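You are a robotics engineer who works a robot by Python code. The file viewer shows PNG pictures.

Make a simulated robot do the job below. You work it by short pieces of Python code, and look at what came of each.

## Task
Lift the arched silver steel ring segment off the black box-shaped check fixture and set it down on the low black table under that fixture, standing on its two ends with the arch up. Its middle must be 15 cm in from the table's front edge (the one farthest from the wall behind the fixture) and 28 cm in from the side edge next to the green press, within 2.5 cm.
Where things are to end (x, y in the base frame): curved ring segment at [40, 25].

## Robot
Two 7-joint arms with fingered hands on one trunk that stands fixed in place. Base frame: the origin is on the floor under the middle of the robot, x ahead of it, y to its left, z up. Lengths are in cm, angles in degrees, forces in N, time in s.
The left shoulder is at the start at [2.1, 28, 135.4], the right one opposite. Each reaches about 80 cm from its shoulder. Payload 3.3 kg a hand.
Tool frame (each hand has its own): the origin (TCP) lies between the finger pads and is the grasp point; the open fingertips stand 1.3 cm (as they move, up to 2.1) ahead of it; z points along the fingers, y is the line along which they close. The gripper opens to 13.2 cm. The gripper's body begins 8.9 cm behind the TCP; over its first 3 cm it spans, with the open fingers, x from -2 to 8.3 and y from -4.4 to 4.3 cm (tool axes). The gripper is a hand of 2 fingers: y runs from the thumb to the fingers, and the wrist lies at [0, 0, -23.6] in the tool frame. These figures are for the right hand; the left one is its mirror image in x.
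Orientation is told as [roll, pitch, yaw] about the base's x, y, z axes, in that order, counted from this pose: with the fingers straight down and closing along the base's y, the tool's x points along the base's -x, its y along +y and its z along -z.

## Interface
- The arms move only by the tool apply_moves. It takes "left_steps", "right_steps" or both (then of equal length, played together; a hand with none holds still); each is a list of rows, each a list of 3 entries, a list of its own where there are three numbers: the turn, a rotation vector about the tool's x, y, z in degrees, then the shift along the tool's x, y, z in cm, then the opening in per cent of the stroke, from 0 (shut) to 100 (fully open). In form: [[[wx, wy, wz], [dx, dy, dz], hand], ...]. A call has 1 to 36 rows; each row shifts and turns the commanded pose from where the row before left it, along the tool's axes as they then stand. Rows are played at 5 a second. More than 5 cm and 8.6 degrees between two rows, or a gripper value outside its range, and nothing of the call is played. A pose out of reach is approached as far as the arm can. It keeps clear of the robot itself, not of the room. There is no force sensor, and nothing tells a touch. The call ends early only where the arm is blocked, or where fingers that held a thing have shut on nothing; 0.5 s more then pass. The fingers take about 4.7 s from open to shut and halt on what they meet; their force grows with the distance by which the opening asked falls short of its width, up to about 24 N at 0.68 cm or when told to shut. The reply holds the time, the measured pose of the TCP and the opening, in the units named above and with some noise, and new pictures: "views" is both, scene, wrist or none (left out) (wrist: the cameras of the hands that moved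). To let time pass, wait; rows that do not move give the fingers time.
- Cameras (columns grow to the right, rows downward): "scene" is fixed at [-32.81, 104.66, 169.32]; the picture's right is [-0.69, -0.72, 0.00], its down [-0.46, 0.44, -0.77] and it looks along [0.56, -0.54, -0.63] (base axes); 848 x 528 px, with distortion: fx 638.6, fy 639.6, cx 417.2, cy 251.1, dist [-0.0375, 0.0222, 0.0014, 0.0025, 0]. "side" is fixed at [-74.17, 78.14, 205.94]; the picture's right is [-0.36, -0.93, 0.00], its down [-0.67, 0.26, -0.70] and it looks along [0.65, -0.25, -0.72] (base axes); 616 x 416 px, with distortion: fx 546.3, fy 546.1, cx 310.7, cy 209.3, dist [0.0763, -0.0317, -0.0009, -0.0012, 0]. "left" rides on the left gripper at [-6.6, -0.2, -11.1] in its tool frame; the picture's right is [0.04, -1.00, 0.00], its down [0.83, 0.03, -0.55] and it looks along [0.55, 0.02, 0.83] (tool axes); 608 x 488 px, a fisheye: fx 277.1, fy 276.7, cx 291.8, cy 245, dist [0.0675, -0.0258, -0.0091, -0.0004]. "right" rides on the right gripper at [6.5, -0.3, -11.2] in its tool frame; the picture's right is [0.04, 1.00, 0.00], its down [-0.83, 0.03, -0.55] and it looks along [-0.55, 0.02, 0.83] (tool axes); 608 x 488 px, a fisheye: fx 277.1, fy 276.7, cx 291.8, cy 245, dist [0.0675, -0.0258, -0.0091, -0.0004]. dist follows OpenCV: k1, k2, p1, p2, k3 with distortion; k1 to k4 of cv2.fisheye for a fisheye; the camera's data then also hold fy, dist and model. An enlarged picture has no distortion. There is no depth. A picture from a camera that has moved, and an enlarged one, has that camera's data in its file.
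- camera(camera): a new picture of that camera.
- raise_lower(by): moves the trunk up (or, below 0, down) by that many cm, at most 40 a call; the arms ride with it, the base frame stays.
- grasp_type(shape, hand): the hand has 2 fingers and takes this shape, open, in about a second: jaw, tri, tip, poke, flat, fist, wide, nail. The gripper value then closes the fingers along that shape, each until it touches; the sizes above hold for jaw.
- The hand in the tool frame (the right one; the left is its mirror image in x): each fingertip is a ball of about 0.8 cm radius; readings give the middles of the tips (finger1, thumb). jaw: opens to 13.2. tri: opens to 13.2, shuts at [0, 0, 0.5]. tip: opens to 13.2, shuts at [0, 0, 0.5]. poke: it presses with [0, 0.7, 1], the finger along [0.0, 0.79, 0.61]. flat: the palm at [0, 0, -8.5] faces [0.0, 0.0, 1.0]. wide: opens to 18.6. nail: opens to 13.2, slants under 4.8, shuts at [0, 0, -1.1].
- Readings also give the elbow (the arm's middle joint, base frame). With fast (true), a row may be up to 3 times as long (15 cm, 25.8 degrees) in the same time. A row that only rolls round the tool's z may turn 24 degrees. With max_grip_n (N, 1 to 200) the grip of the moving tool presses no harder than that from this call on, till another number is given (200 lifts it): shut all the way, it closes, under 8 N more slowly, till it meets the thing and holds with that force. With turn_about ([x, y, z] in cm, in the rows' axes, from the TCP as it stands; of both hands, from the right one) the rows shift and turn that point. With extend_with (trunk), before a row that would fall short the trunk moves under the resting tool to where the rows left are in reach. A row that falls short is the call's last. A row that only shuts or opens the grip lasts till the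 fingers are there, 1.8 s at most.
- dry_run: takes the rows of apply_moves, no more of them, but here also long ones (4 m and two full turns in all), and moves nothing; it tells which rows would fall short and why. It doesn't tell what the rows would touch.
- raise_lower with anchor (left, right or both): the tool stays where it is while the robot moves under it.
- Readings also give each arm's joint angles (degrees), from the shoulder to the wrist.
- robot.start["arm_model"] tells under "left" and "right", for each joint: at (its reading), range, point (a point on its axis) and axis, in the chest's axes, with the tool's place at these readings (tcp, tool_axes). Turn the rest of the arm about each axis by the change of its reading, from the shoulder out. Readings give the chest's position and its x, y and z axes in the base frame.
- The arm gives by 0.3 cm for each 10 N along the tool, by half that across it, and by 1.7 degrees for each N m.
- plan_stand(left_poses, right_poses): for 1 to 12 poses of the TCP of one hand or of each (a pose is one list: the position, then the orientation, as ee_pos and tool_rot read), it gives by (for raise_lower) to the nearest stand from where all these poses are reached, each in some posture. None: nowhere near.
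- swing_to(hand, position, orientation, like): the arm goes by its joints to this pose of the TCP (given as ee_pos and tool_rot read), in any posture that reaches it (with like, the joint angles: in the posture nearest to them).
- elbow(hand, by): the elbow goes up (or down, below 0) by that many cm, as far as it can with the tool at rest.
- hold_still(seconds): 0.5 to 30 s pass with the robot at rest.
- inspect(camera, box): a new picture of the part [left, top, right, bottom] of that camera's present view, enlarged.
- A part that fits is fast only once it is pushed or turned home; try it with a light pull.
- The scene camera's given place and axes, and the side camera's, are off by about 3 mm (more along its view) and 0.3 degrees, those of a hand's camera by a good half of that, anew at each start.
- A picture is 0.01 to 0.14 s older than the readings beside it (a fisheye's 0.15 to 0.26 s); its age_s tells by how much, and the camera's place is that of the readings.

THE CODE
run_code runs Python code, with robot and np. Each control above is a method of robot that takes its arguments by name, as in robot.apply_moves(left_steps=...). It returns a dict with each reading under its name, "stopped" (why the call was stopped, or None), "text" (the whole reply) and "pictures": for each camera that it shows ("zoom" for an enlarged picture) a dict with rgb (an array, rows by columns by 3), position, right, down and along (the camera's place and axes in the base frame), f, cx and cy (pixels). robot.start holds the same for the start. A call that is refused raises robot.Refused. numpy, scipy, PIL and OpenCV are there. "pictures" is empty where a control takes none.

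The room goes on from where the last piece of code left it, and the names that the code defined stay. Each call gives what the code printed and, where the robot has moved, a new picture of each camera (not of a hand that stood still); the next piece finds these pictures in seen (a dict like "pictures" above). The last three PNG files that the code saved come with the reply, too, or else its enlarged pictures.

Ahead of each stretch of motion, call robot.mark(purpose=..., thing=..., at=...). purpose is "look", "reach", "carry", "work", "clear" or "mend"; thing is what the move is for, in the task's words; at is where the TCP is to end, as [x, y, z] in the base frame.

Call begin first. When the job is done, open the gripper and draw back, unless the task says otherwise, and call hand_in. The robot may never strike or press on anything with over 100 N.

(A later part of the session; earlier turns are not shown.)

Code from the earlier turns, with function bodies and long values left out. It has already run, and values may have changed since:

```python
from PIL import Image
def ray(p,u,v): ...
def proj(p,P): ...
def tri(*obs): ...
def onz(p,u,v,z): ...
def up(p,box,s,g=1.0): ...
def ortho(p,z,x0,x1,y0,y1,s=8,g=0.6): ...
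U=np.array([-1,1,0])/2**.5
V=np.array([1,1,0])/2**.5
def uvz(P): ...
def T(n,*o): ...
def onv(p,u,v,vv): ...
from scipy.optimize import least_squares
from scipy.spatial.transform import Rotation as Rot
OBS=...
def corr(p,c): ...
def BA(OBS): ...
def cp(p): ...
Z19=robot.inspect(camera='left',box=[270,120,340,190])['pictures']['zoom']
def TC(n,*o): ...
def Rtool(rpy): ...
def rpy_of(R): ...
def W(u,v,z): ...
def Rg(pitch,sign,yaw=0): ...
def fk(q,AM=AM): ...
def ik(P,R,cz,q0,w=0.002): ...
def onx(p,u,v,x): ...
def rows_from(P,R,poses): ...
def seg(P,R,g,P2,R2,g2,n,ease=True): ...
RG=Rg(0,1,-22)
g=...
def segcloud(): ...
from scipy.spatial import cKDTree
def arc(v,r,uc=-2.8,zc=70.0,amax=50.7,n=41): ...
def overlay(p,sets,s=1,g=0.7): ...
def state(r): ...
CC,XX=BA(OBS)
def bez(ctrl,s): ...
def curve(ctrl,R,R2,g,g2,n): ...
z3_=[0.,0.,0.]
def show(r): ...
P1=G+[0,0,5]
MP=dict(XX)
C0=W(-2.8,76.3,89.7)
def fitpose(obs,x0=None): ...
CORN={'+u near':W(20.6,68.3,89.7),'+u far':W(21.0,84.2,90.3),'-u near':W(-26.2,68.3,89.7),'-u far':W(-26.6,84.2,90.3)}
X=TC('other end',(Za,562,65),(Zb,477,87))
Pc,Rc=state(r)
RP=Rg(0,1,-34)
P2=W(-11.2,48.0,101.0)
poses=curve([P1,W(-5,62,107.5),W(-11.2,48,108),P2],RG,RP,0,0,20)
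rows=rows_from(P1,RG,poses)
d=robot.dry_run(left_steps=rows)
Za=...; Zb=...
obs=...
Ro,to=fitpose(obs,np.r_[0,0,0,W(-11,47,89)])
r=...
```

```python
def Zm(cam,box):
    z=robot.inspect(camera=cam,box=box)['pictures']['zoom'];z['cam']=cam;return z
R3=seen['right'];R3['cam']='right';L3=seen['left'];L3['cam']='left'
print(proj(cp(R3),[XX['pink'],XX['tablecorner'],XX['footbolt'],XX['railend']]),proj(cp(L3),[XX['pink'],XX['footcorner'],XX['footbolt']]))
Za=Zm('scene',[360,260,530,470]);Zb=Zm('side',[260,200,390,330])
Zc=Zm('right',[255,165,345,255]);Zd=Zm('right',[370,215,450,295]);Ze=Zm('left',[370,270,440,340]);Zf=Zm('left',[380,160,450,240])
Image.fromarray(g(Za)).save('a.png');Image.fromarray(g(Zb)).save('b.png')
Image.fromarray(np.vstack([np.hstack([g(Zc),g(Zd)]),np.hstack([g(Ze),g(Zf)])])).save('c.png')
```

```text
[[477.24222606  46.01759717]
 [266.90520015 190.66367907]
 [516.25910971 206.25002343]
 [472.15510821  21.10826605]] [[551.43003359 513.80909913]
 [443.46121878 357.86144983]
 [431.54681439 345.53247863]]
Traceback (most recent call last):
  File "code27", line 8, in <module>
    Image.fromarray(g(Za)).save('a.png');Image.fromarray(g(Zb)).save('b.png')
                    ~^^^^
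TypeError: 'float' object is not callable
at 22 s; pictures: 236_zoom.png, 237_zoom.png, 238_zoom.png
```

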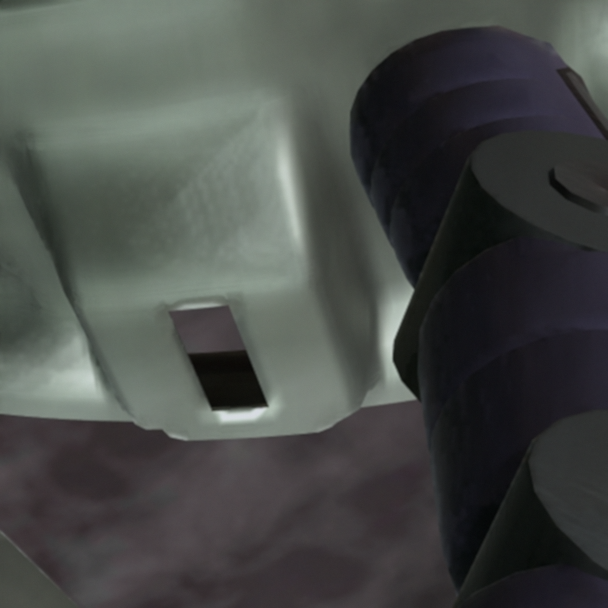

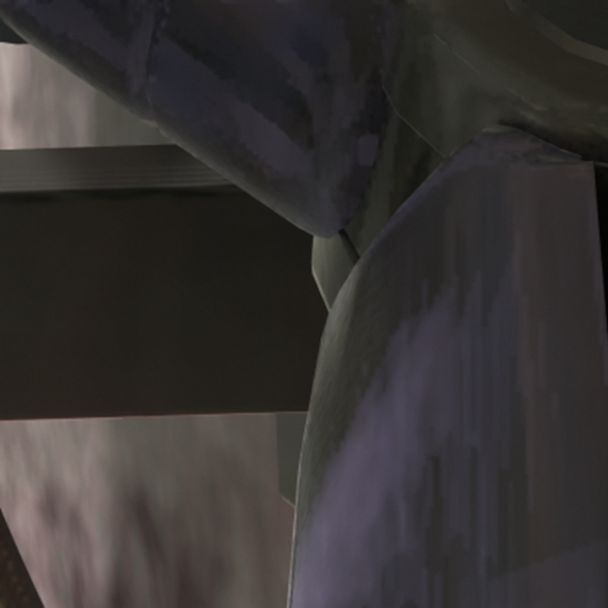

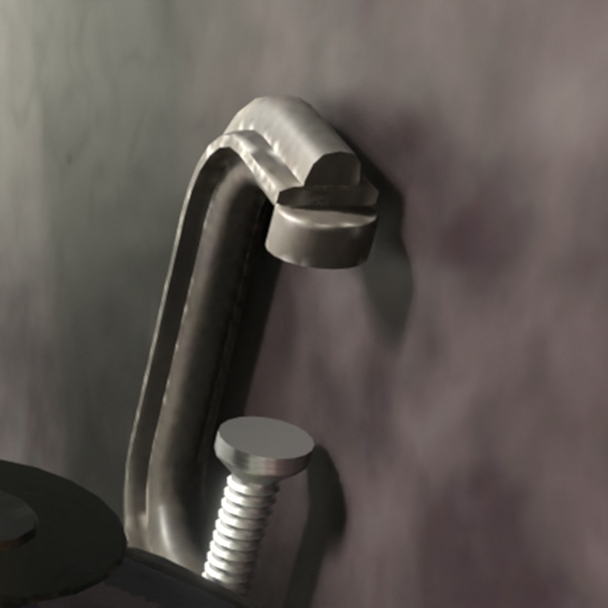

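```python
gam=lambda z:((z['rgb']/255.)**0.6*255).astype(np.uint8)
print('clamp',uvz(onz(cp(Zf),375,200,39.5)))
Image.fromarray(gam(Za)).save('a.png');Image.fromarray(gam(Zb)).save('b.png');Image.fromarray(gam(Zc)).save('c.png')
```

```text
clamp [-20.08  77.3   39.5 ]
at 22 s; pictures: a.png, b.png, c.png
```

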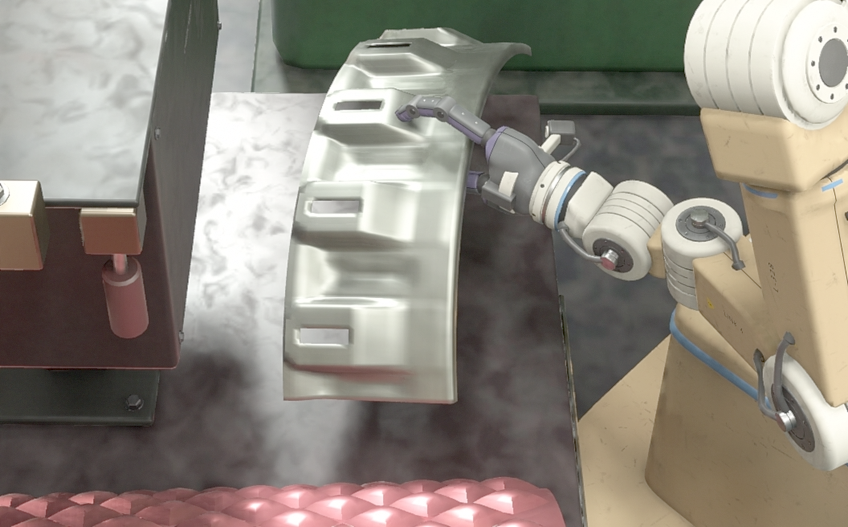

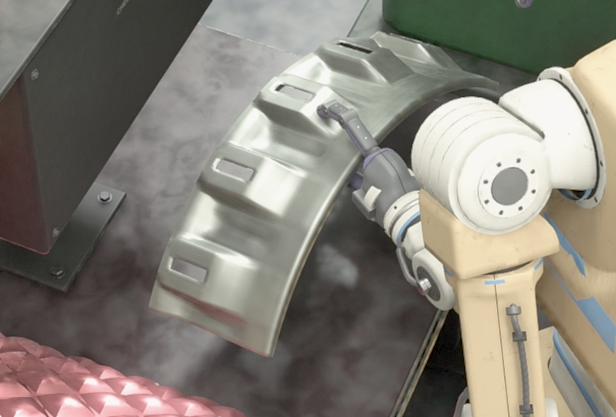

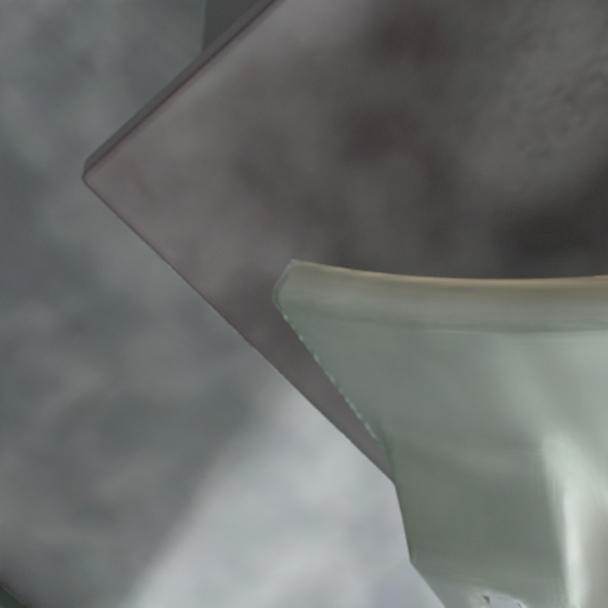

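```python
OBS['tablecorner'].append((Zc,84,178))
import io,contextlib
with contextlib.redirect_stdout(io.StringIO()): CC,X2=BA(OBS)
print(CC.round(2));print({k:uvz(X2[k]) for k in ['tablecorner','pink','footcorner','s3b','end near']})
print('corner by near cam',[uvz(onz(cp(Zc),84,178,z)) for z in (38.5,39,39.5)],[uvz(onz(cp(Zc),*pt,39)) for pt in [(280,2),(390,480)]])
obs=[('end near',Za,456,404),('end far',Za,283,400),('s1a',Za,299,328),('s1b',Za,349,329),('s1c',Za,348,345),('s1d',Za,298,344),('s2a',Za,314,201),('s2b',Za,360,201),('s2c',Za,359,213),('s2d',Za,311,213),('s3a',Za,338,101),('s3b',Za,382,100),('s3c',Za,380,109),('s3d',Za,334,110),('oend',Za,531,57),
('end near',Zb,270,358),('end far',Zb,149,307),('s1a',Zb,174,256),('s1b',Zb,208,269),('s1c',Zb,203,281),('s1d',Zb,169,269),('s2a',Zb,221,159),('s2b',Zb,254,170),('s2c',Zb,248,181),('s2d',Zb,215,170),('s3a',Zb,284,84),('s3b',Zb,314,94),('s3c',Zb,306,102),('s3d',Zb,276,91),('s4a',Zb,344,41),('s4b',Zb,373,50),
('s4b',Zd,171,311),('s4a',Zd,212,410),('oend',Zc,285,275)]
Ro,to=fitpose(obs,np.r_[Rot.from_matrix(Ro).as_rotvec(),W(-11,47,49)])
Pc,Rc=state(r)
for t in r['left_fingertips']:print('tip in object',uvz(Ro.T@(Rc@np.array(t)+Pc-to)+C0))
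print('pink edge',[uvz(onz(cp(Z19),*pt,39)) for pt in [(276,318),(200,248),(80,135),(0,78)]])
for yaw in (-34,-30):
    RP_=Rg(0,1,yaw);PT=W(-10.9,48.2,52.6);PF=W(-10.8,45.7,50.8)
    poses=seg(Pc,Rc,0,PT,RP_,0,8)+seg(PT,RP_,0,PF,RP_,0,5)+seg(PF,RP_,0,PF+[-13,2,0],RP_,0,8)
    print(yaw,robot.dry_run(left_steps=rows_from(Pc,Rc,poses))['text'])
```

```text
[[-0.26 -0.07  0.3   0.01  0.02 -0.08]
 [-0.06 -0.01 -0.02 -0.02 -0.03  0.31]
 [ 0.08  0.04 -0.13 -0.1   0.03 -0.11]
 [-0.01  0.1   0.04 -0.13  0.29 -0.12]]
{'tablecorner': array([-38.44,  32.43,  38.99]), 'pink': array([14.12, 35.89, 39.11]), 'footcorner': array([ 7.22, 72.2 , 39.25]), 's3b': array([ -4.72,  77.65, 102.98]), 'end near': array([20.31, 68.53, 89.99])}
corner by near cam [array([-38.57,  32.54,  38.5 ]), array([-38.39,  32.42,  39.  ]), array([-38.22,  32.31,  39.5 ])] [array([-30.29,  32.47,  39.  ]), array([-38.49,  47.19,  39.  ])]
rms 2.97 rot about u,v,z [ 13.05   0.78 -11.6 ] foot middle [-11.03  46.78  49.33] [40.88 25.27 49.33]
   +u near [13.47 43.85 50.91]
   +u far [10.7  59.23 47.9 ]
   -u near [-32.37  34.44  51.35]
   -u far [-35.93  49.66  48.35]
tip in object [ -2.93  74.83 102.51]
tip in object [-2.96 75.47 99.3 ]
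pink edge [array([14.18, 35.84, 39.  ]), array([14.28, 40.53, 39.  ]), array([14.38, 47.68, 39.  ]), array([14.99, 51.76, 39.  ])]
-34 left hand would fall short: row 17, 18, 19, 20, 21 (row 17: the arm would meet the robot's body; short by 1.2 cm and 0.0 degrees; no clear posture reaches the last pose from here; it does with the tool turned by [-3.0, 15.0, 0.0] degrees about the base axes; with extend_with the robot looks for a place from which the rows are in reach)
left fingertips at the last pose, as now bent (base frame): [[27.5, 26.8, 51.8], [27.5, 26.8, 48.5]]
-30 left hand would fall short: row 12, 13, 14, 15, 16, 17, 18, 19, 20, 21 (row 12: the arm would meet the robot's body; short by 0.8 cm and 0.0 degrees; no clear posture reaches the last pose from here; it does with the tool turned by [3.0, -10.0, -11.0] degrees about the base axes; with extend_with the robot looks for a place from which the rows are in reach)
left fingertips at the last pose, as now bent (base frame): [[27.5, 26.9, 51.8], [27.5, 26.9, 48.5]]
at 22 s; pictures: scene, side
```

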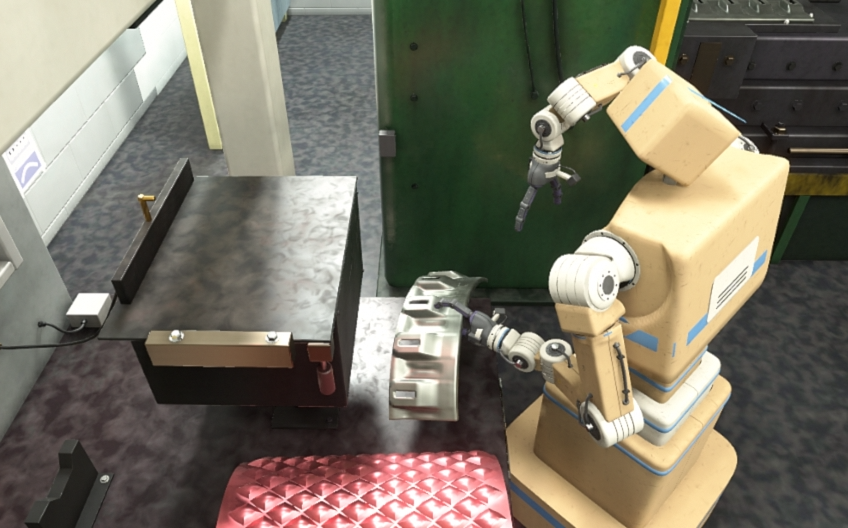

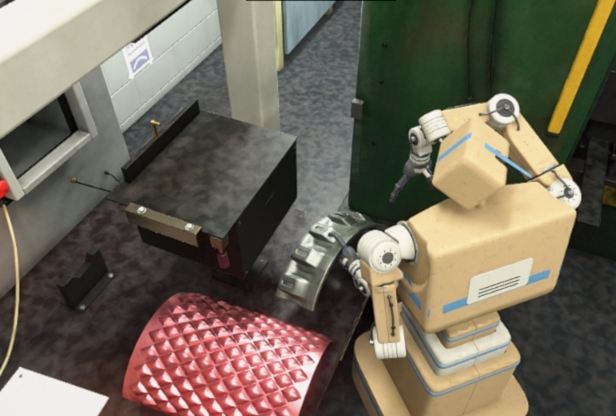

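```python
xa=Ro@U;yawo=np.degrees(np.arctan2(xa[1],xa[0]))-135
Rl=Rot.from_euler('z',yawo,degrees=True).as_matrix()
MID=W(-2.65,76.1,89.7)
tgt=W(-11.1,46.9,39.0)
pin=W(-2.95,75.3,100.95);piv=W(-2.8,84.2,89.9);pt_tool=np.array([0.05,-0.5,0.4])
pivW=Rl@(piv-MID)+tgt
def tcp_at(tilt):
    Rt=Rl@Rot.from_rotvec(U*np.radians(tilt)).as_matrix()
    return pivW+Rt@(pin-piv)-RP@pt_tool
for t in (13,9,5,0):print(t,uvz(tcp_at(t)))
PT=tcp_at(13);PF=tcp_at(0)
def handpts(open_):
    # capsule centre samples (y,z) for an opening in per cent
    f=open_/100;o=np.array([[3.1,-8.86],[5.85,-4.78],[7.1,-1.6],[7.45,0.5]]);s_=np.array([[3.1,-8.86],[3.7,-3.95],[2.4,-0.9],[0.85,0.5]])
    J=s_+(o-s_)*f;J[3,1]+=0.8*4*f*(1-f)*0.6
    P=[];rad=[]
    for i,rr in enumerate((1.15,1.0,0.85)):
        for t in np.linspace(0,1,5):
            y,z=J[i]+(J[i+1]-J[i])*t;P+=[[0,y,z],[0,-y,z]];rad+=[rr,rr]
    P+=[[0,0,-10.6],[0,2.5,-10.6],[0,-2.5,-10.6],[-6.8,0,-12]];rad+=[2.1,2.1,2.1,1.8]
    return np.array(P),np.array(rad)
SC2=[]
for v in np.linspace(68.1,84.1,41):
    h=np.interp(v,[68,73,77,84],[0,0,2.0,1.7])
    for rr in (29.85,30.4,31.0+h):SC2+=list(arc(v,rr,n=120))
KT2=cKDTree((np.array(SC2)-MID)@Rl.T+tgt)
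def clear(P,R,o):
    H,rad=handpts(o);H=H@R.T+P;return round(float((KT2.query(H)[0]-rad).min()),2),round(float((H[:,2]-rad).min()),1)
down=curve([Pc,PT],Rc,RP,0,0,10)+[(tcp_at(t),RP,0) for t in (11.5,9,6.5,4,1.5,0)]
for dP,pitch,yaw in [([-13,3,0],-8,-42),([-13,2,0],-12,-45),([-13,1,1],-18,-42),([-14,2,2],-22,-42)]:
    back=curve([PF,PF+dP],RP,Rg(pitch,1,yaw),55,100,12)
    print(dP,pitch,yaw,[clear(*p)[0] for p in back],min(clear(*p)[1] for p in back))
    print(robot.dry_run(left_steps=rows_from(Pc,Rc,down+back))['text'][:200])
```

```text
13 [-11.6   48.35  52.47]
9 [-11.42  47.5   52.01]
5 [-11.25  46.67  51.48]
0 [-11.05  45.7   50.75]
[-13, 3, 0] -8 -42 [0.7, 0.82, 1.06, 1.4, 1.76, 2.21, 2.48, 2.83, 3.11, 3.38, 3.71, 3.98] 42.5
every row is in reach
left fingertips at the last pose, as now bent (base frame): [[27.8, 27.6, 51.7], [27.4, 27.6, 48.4]]
[-13, 2, 0] -12 -45 [0.69, 0.81, 1.05, 1.41, 1.85, 2.3, 2.68, 3.15, 3.51, 3.97, 4.41, 4.71] 42.5
every row is in reach
left fingertips at the last pose, as now bent (base frame): [[27.9, 26.6, 51.6], [27.2, 26.6, 48.4]]
[-13, 1, 1] -18 -42 [0.67, 0.75, 0.9, 1.22, 1.67, 2.03, 2.47, 2.83, 3.42, 4.14, 4.75, 5.1] 43.7
every row is in reach
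left fingertips at the last pose, as now bent (base frame): [[28.0, 25.6, 52.6], [27.0, 25.6, 49.4]]
[-14, 2, 2] -22 -42 [0.64, 0.68, 0.75, 0.96, 1.31, 1.51, 1.79, 2.19, 3.06, 4.0, 4.74, 5.12] 44.6
every row is in reach
left fingertips at the last pose, as now bent (base frame): [[27.0, 26.7, 53.5], [25.8, 26.6, 50.4]]
at 22 s; pictures: scene, side
```

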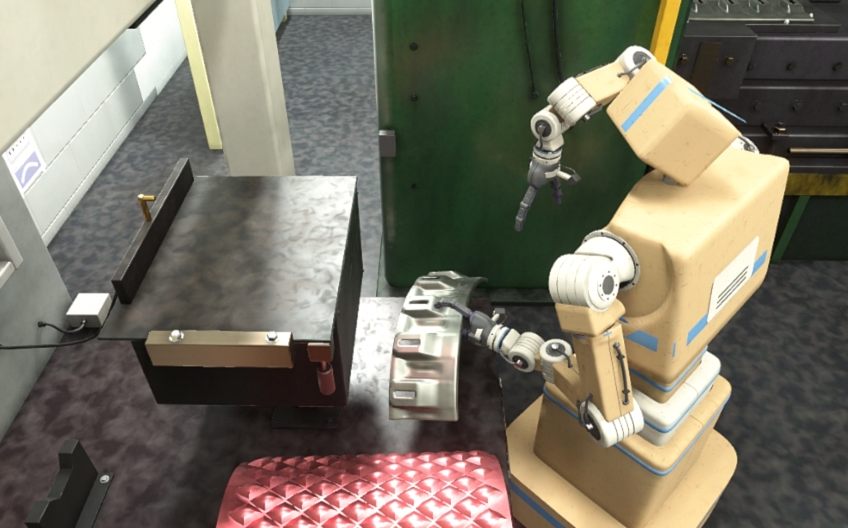

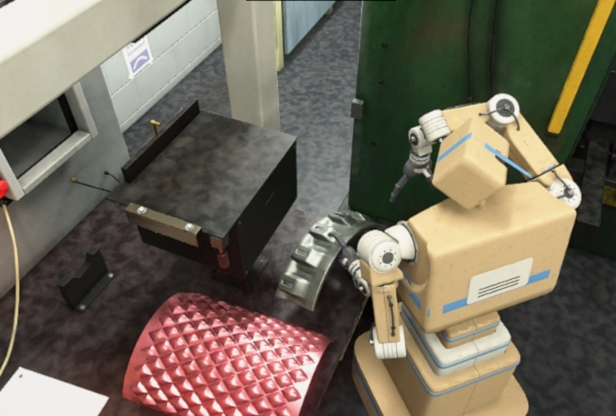

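```python
off=np.array([-0.1,-0.05,0.1])
down=[]
for i in range(1,10):
    t=i/9;s=(-2*t**3+3*t**2)+0.35*(t**3-t**2)
    down.append((Pc+(PT+off-Pc)*s,RP,0))
down+=[(tcp_at(t)+off,RP,0) for t in (11,8.7,6.3,4,1.8,0.5,0)]
robot.mark(purpose='carry',thing='arched silver steel ring segment',at=[float(x) for x in PF])
r=robot.apply_moves(left_steps=rows_from(Pc,RP,down));show(r)
Za=Zm('scene',[360,280,530,490]);Zb=Zm('side',[260,215,390,345]);Zc=Zm('right',[255,145,345,235])
Image.fromarray(gam(Za)).save('a.png');Image.fromarray(gam(Zb)).save('b.png');Image.fromarray(gam(Zc)).save('c.png')
```

```text
None t 25.1 [40.14, 24.31, 50.94] [-11.19  45.57  50.94] [90.8, 0.3, -79.0] w 1.96 [[0.07, 1.3, 0.44], [-0.09, -2.04, 0.39]] [-12.8, -4.4, -19.2, 77.8, 32.9, 33.7, 6.6] [-2.82, 24.74, 67.18] [3.51, -0.03, 95.21]
at 25 s; pictures: scene, left, side, a.png, b.png, c.png
```

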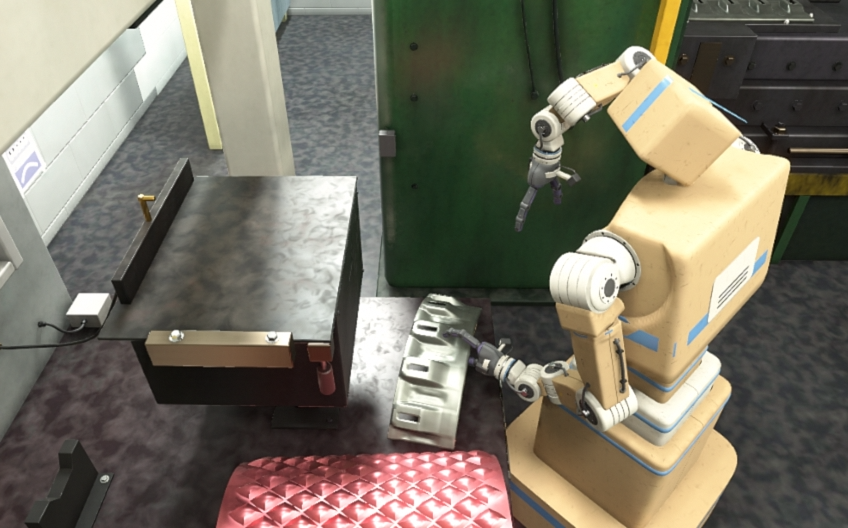

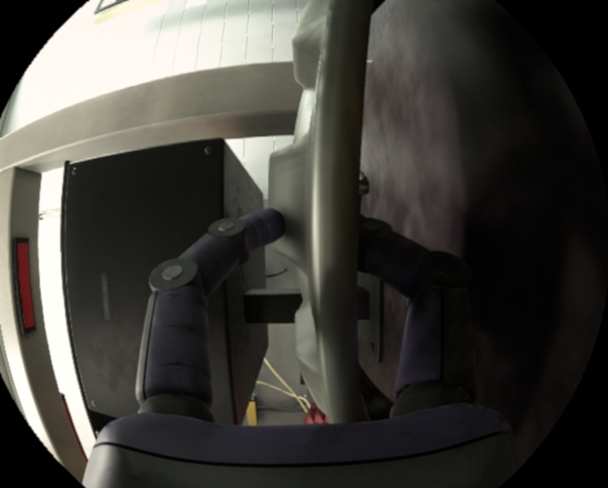

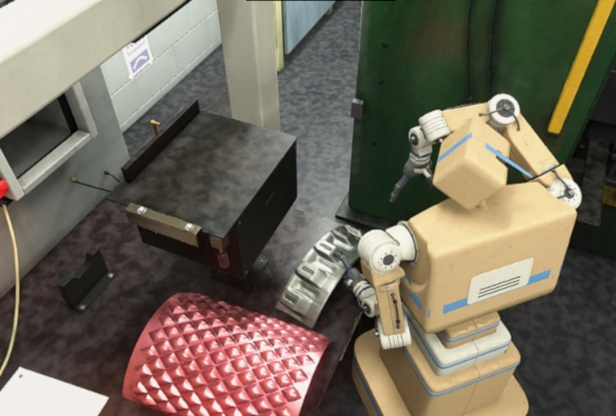

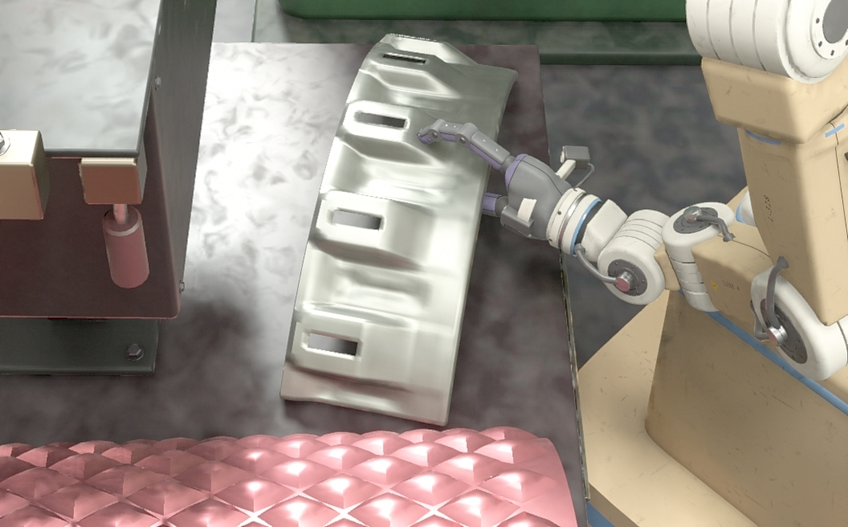

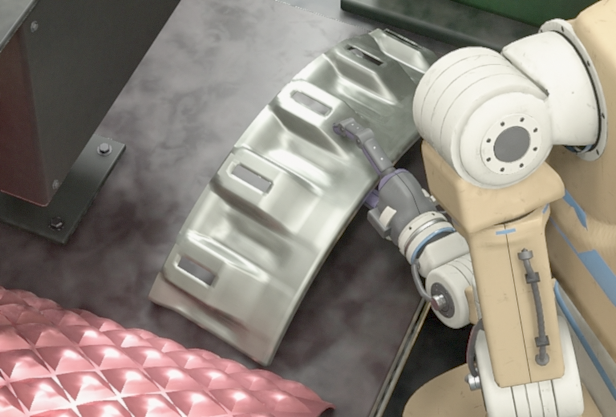

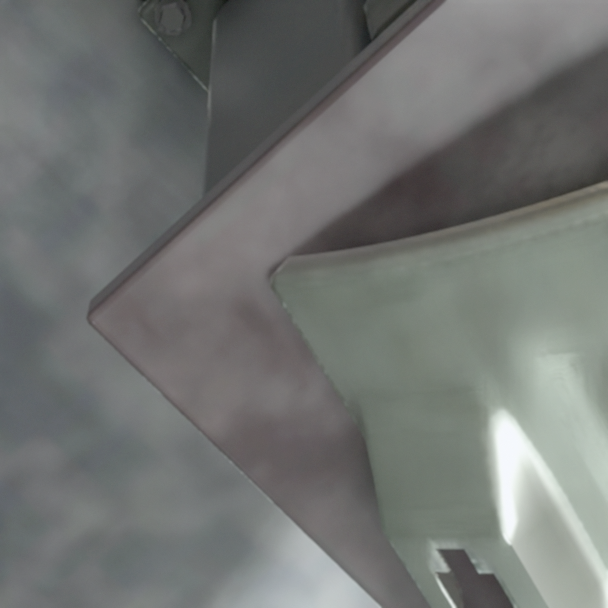

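```python
obs=[('end near',Za,446,426),('end far',Za,280,397),('s1a',Za,310,332),('s1b',Za,358,342),('s1c',Za,356,356),('s1d',Za,307,347),('s2a',Za,336,209),('s2b',Za,382,217),('s2c',Za,380,230),('s2d',Za,333,222),('s3a',Za,361,112),('s3b',Za,406,120),('s3c',Za,403,128),('s3d',Za,358,121),
('end near',Zb,267,366),('end far',Zb,149,298),('s1a',Zb,183,255),('s1b',Zb,216,274),('s1c',Zb,210,286),('s1d',Zb,177,266),('s2a',Zb,238,163),('s2b',Zb,270,182),('s2c',Zb,263,193),('s2d',Zb,230,173),('s3a',Zb,300,91),('s3b',Zb,330,108),('s3c',Zb,323,116),('s3d',Zb,292,98),('oend',Zc,280,266)]
Ro,to=fitpose(obs,np.r_[0,0,-.2,W(-11,47,39)])
m=Ro@(MID-C0)+to;print('middle',m.round(2),'from side',round(m@U+38.45,1),'from front',round(m@V-32.43,1))
print(uvz(onz(cp(Zc),280,266,39.3)),uvz(onz(cp(Za),446,426,39.2)),uvz(onz(cp(Za),280,397,39.7)))
Pc,Rc=state(r)
PB=Pc+[-13,2.5,0];RB=Rg(-12,1,-45)
back=[(Pc,RP,55)]+curve([Pc,PB],RP,RB,55,100,12)
KT2=cKDTree((np.array(SC2)-C0)@Ro.T+to)
print([clear(*p) for p in back])
print(robot.dry_run(left_steps=rows_from(Pc,RP,back))['text'])
```

```text
rms 1.08 rot about u,v,z [ -1.52  -0.99 -11.17] foot middle [-11.84  47.7   39.17] [42.1  25.35 39.17]
   +u near [12.66 44.39 38.6 ]
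   +u far [ 9.98 60.05 39.65]
   -u near [-33.25  35.31  39.29]
   -u far [-36.71  50.81  40.34]
middle [41.85 25.36 39.16] from side 26.8 from front 15.1
[-32.66  35.08  39.3 ] [12.58 44.48 39.2 ] [10.04 60.02 39.7 ]
[(0.56, 44.9), (0.65, 44.8), (0.79, 44.6), (1.0, 44.5), (1.3, 44.3), (1.74, 44.2), (2.08, 44.1), (2.45, 43.8), (2.79, 43.6), (3.17, 43.4), (3.69, 43.1), (4.16, 42.9), (4.47, 42.7)]
every row is in reach
left fingertips at the last pose, as now bent (base frame): [[27.9, 27.1, 51.9], [27.1, 27.1, 48.6]]
at 25 s; pictures: scene, side
```

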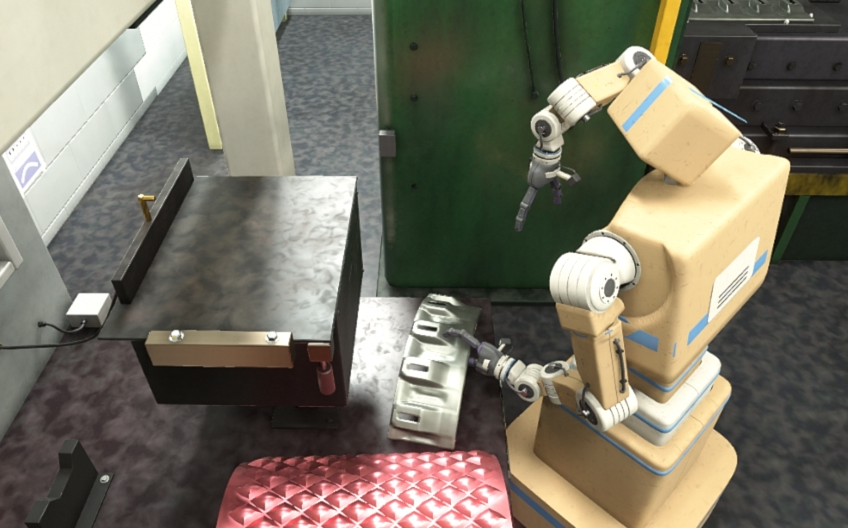

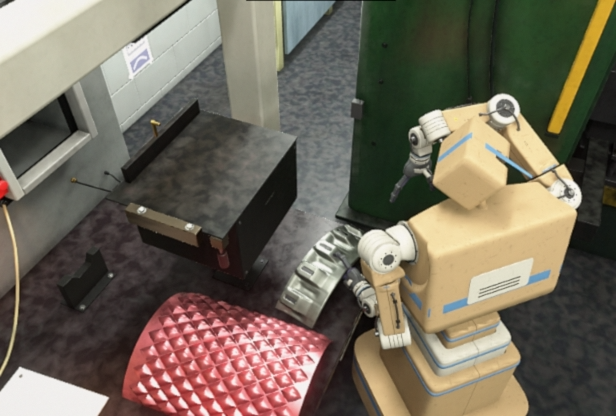

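```python
Pc,_=state(r)
adj=[(Pc+np.array(d),RP,0) for d in ([-0.05,0,0.25],[-0.25,0,0.45],[-0.55,0,0.5],[-0.8,0,0.4],[-0.95,0,0.2],[-1.0,0,0.1])]
rows=rows_from(Pc,RP,adj)
d=robot.dry_run(left_steps=rows+rows_from(adj[-1][0],RP,curve([adj[-1][0],adj[-1][0]+[-12,3,0]],RP,RB,55,100,12)));print(d['text'])
if 'would fall short' not in d['text']:
    robot.mark(purpose='carry',thing='arched silver steel ring segment',at=[float(x) for x in adj[-1][0]])
    r=robot.apply_moves(left_steps=rows);show(r)
    Za=Zm('scene',[360,280,530,490]);Zb=Zm('side',[260,215,390,345]);Zc=Zm('right',[255,145,345,235])
    Image.fromarray(gam(Za)).save('a.png');Image.fromarray(gam(Zb)).save('b.png');Image.fromarray(gam(Zc)).save('c.png')
```

```text
every row is in reach
left fingertips at the last pose, as now bent (base frame): [[27.9, 27.6, 52.1], [27.1, 27.6, 48.7]]
None t 26.5 [39.22, 24.38, 51.22] [-10.49  44.97  51.22] [90.7, 0.3, -79.0] w 1.94 [[0.07, 1.3, 0.44], [0.0, -1.99, 0.39]] [-14.7, -3.9, -19.6, 79.5, 33.0, 33.8, 6.5] [-3.97, 25.21, 67.54] [3.52, -0.04, 95.22]
at 26 s; pictures: scene, left, side, a.png, b.png, c.png
```

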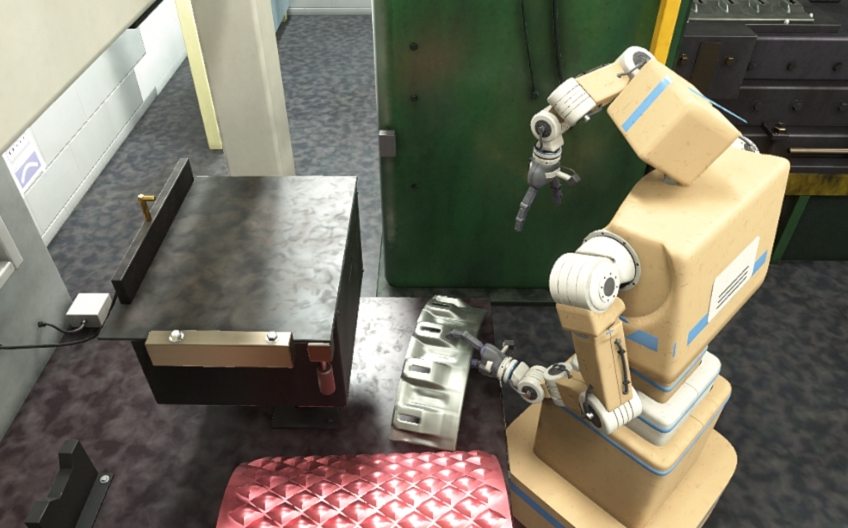

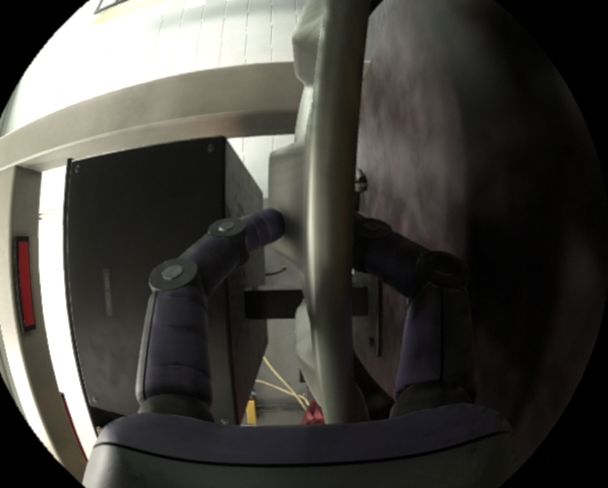

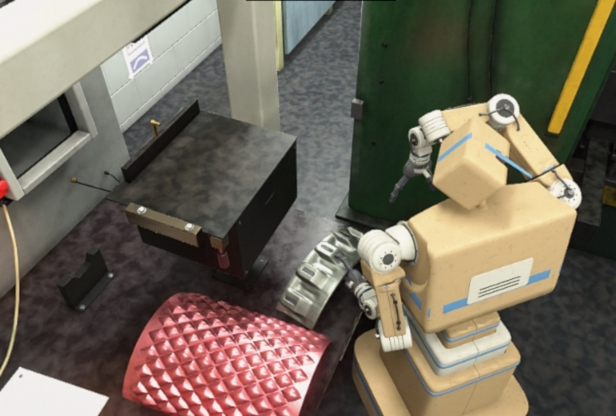

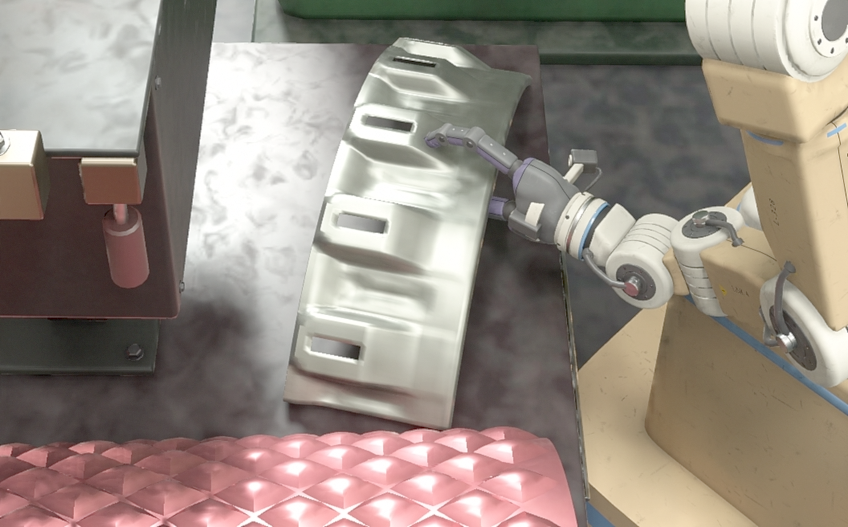

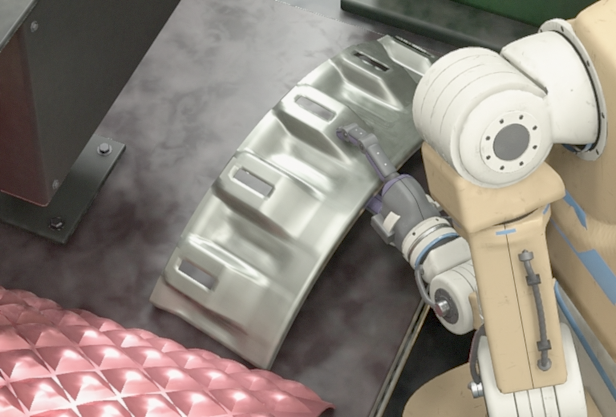

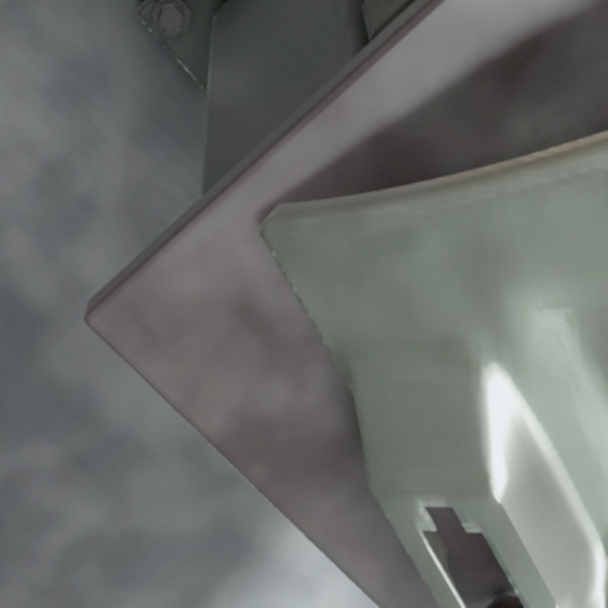

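```python
a_=onz(cp(Zc),268,215,39.3);b_=onz(cp(Za),284,400,39.7);c_=onz(cp(Za),450,430,39.2)
m=(a_+b_)/2;print(uvz(a_),uvz(b_),uvz(c_),'middle',m.round(2),'from side',round(m@U+38.45,1),'from front',round(m@V-32.43,1))
if np.hypot(m[0]-40,m[1]-25)<1.4:
    Pc,_=state(r);PB=Pc+[-12,3,0]
    back=[(Pc,RP,50)]+curve([Pc,PB],RP,RB,50,100,13)
    rows=rows_from(Pc,RP,back);rows[0]=[z3_,z3_,50]
    d=robot.dry_run(left_steps=rows);print(d['text'])
    if 'would fall short' not in d['text']:
        robot.mark(purpose='clear',thing='arched silver steel ring segment',at=[float(x) for x in PB])
        r=robot.apply_moves(left_steps=rows);show(r)
        Za=Zm('scene',[360,280,530,490]);Zb=Zm('side',[260,215,390,345]);Zc=Zm('right',[255,145,345,235])
        Image.fromarray(gam(Za)).save('a.png');Image.fromarray(gam(Zb)).save('b.png');Image.fromarray(gam(Zc)).save('c.png')
```

```text
[-31.8   33.67  39.3 ] [10.36 59.63 39.7 ] [13.   44.12 39.2 ] middle [40.56 25.4  39.5 ] from side 27.7 from front 14.2
every row is in reach
left fingertips at the last pose, as now bent (base frame): [[27.9, 27.6, 52.1], [27.1, 27.6, 48.8]]
None t 31.0 [26.93, 27.74, 50.89] [ 0.57 38.66 50.89] [78.2, -0.4, -90.0] w 13.17 [[-0.02, 7.45, 0.57], [-0.03, -7.54, 0.5]] [-39.1, 14.0, -20.5, 102.3, 27.1, 24.3, 10.6] [-13.97, 33.98, 74.22] [3.43, 0.11, 95.41]
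at 31 s; pictures: scene, left, side, a.png, b.png, c.png
```

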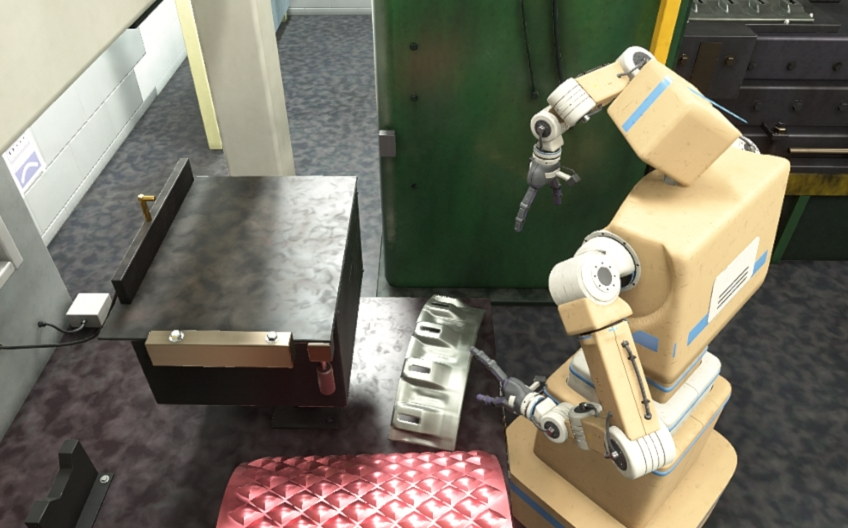

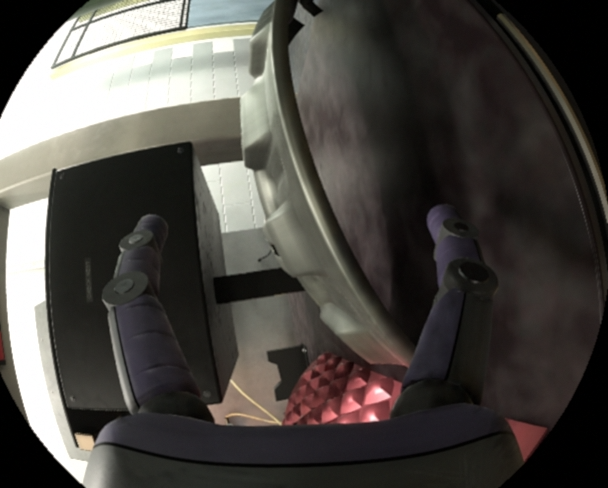

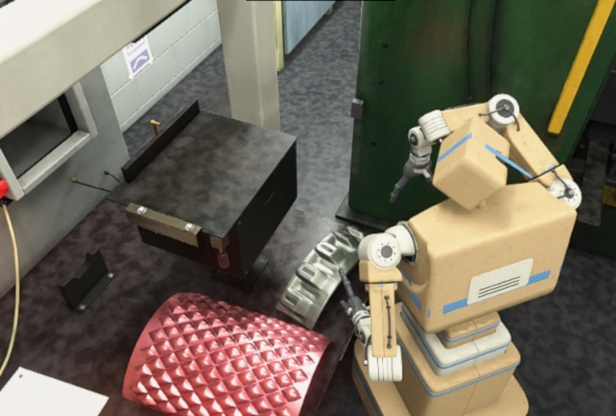

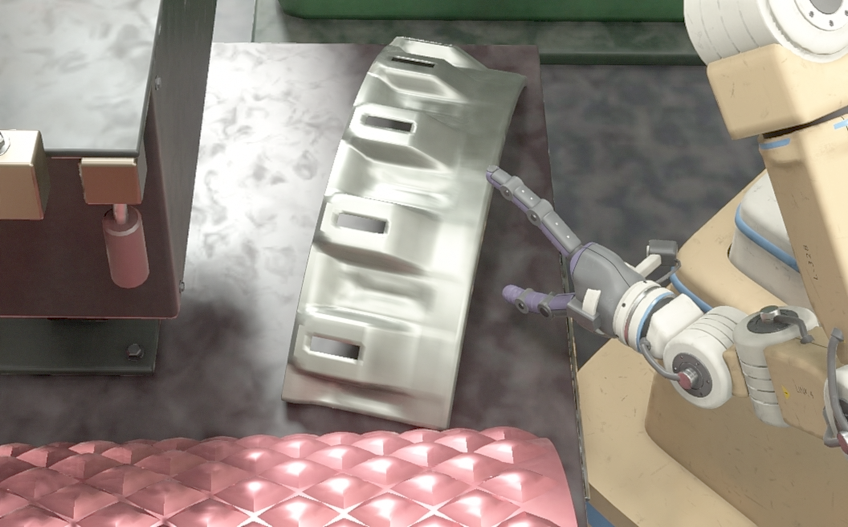

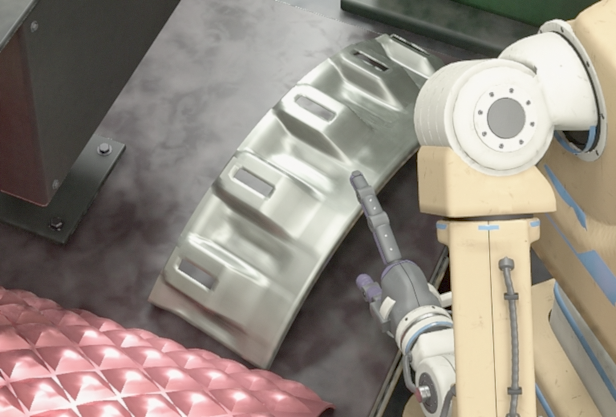

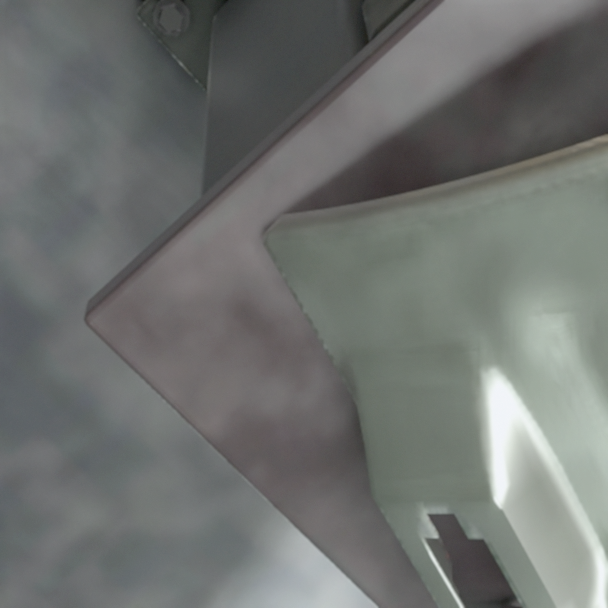

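```python
Pc,_=state(r)
robot.mark(purpose='clear',thing='arched silver steel ring segment',at=[float(x) for x in Pc+[0,0,25]])
r=robot.raise_lower(by=25);show(r)
Za=Zm('scene',[360,280,530,490]);Zb=Zm('side',[260,215,390,345])
R5=robot.camera(camera='right')['pictures']['right'];R5['cam']='right'
Image.fromarray(gam(Za)).save('a.png');Image.fromarray(gam(Zb)).save('b.png')
Image.fromarray(ortho(cp(R5),39.1,5,75,-15,65,10)).save('c.png')
a_=onz(cp(Zc),271,225,39.3);b_=onz(cp(Za),282,399,39.7);m=(a_+b_)/2
print('middle',m.round(2),'from side',round(m@U+38.45,1),'from front',round(m@V-32.43,1))
```

```text
None t 34.5 [27.14, 27.62, 75.86] [ 0.34 38.72 75.86] [77.8, 0.2, -90.0] w 13.17 [[-0.02, 7.45, 0.57], [-0.03, -7.54, 0.5]] [-43.5, 10.3, -15.3, 101.7, 19.8, 21.3, 7.3] [-16.07, 32.29, 98.34] [0.65, 0.14, 120.37]
middle [40.85 25.42 39.5 ] from side 27.5 from front 14.4
at 35 s; pictures: scene, right, left, side, a.png, b.png, c.png
```

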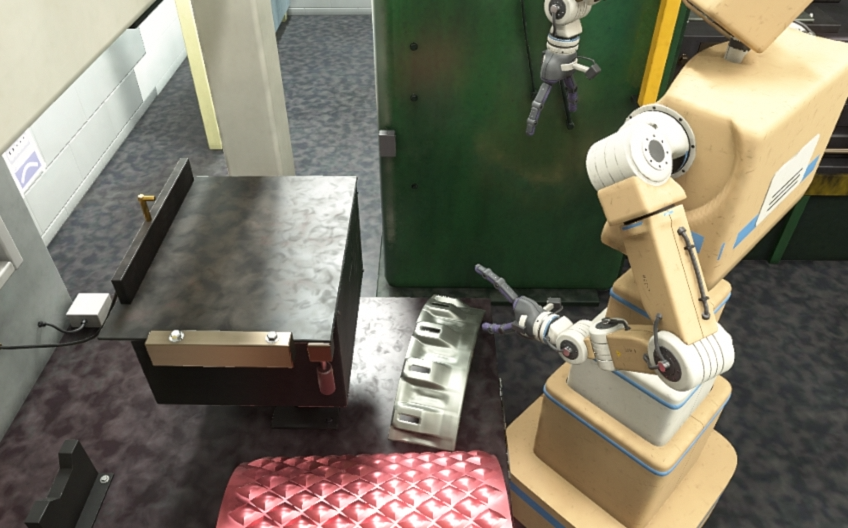

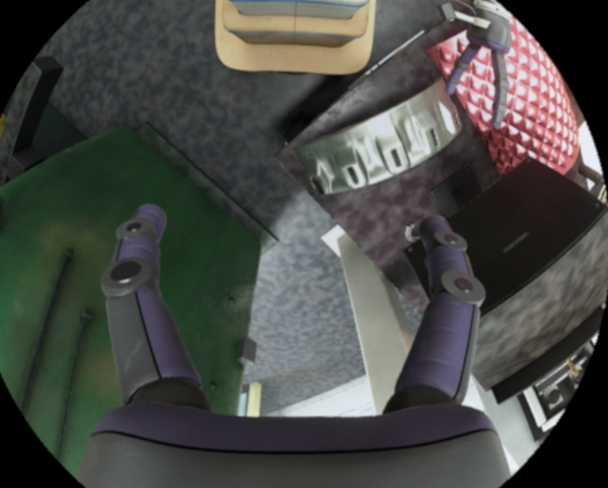

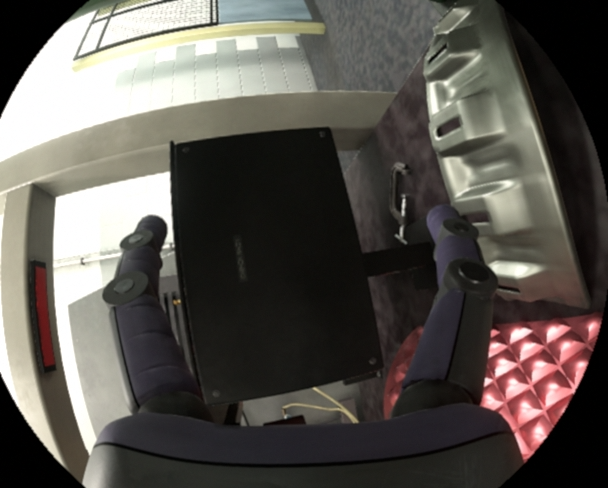

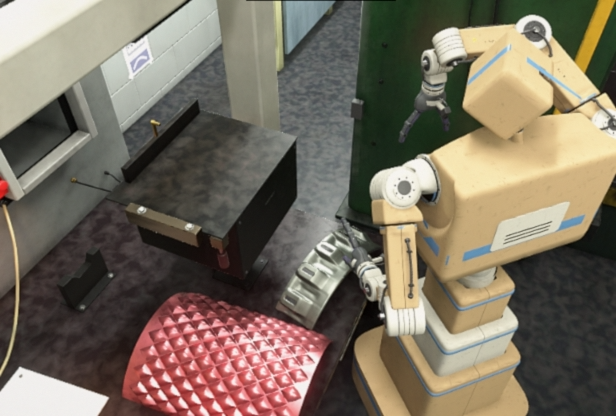

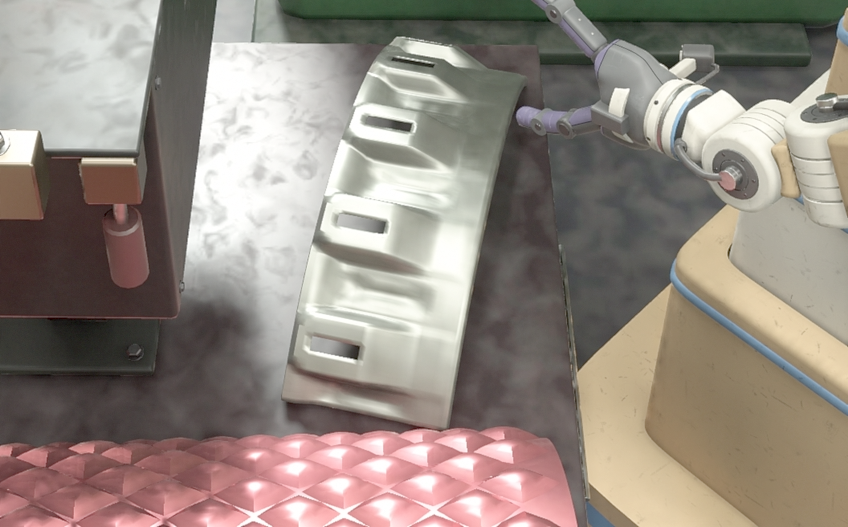

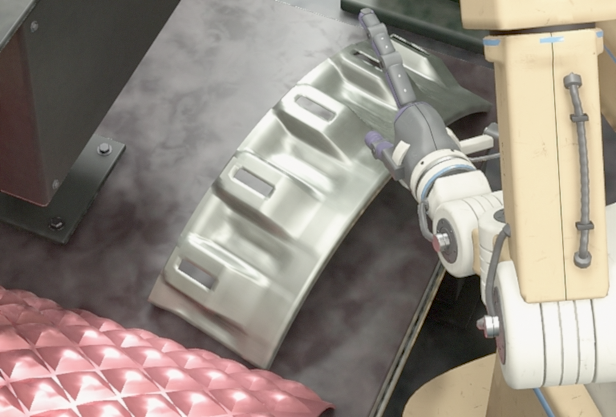

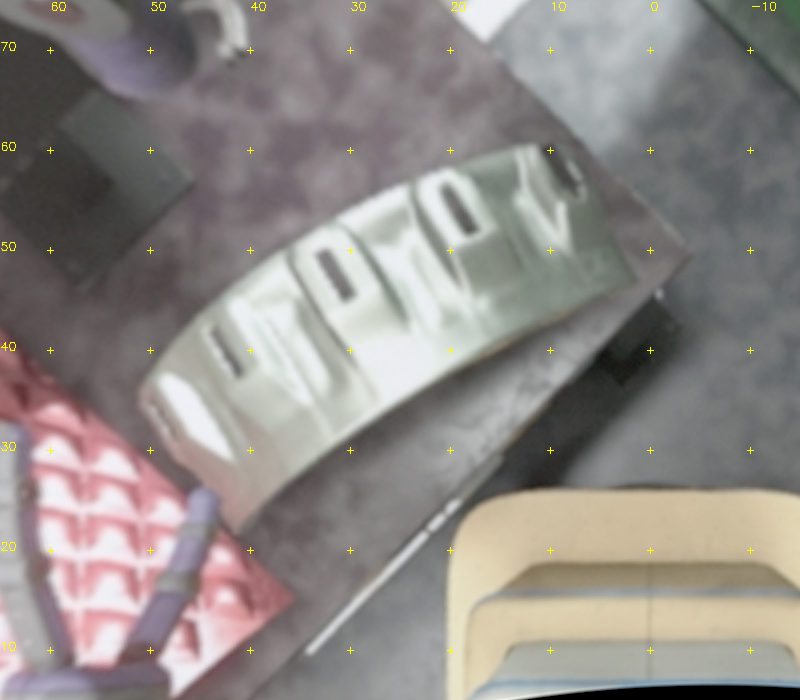

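Request:
hand_in()

```text
Handed in.
```

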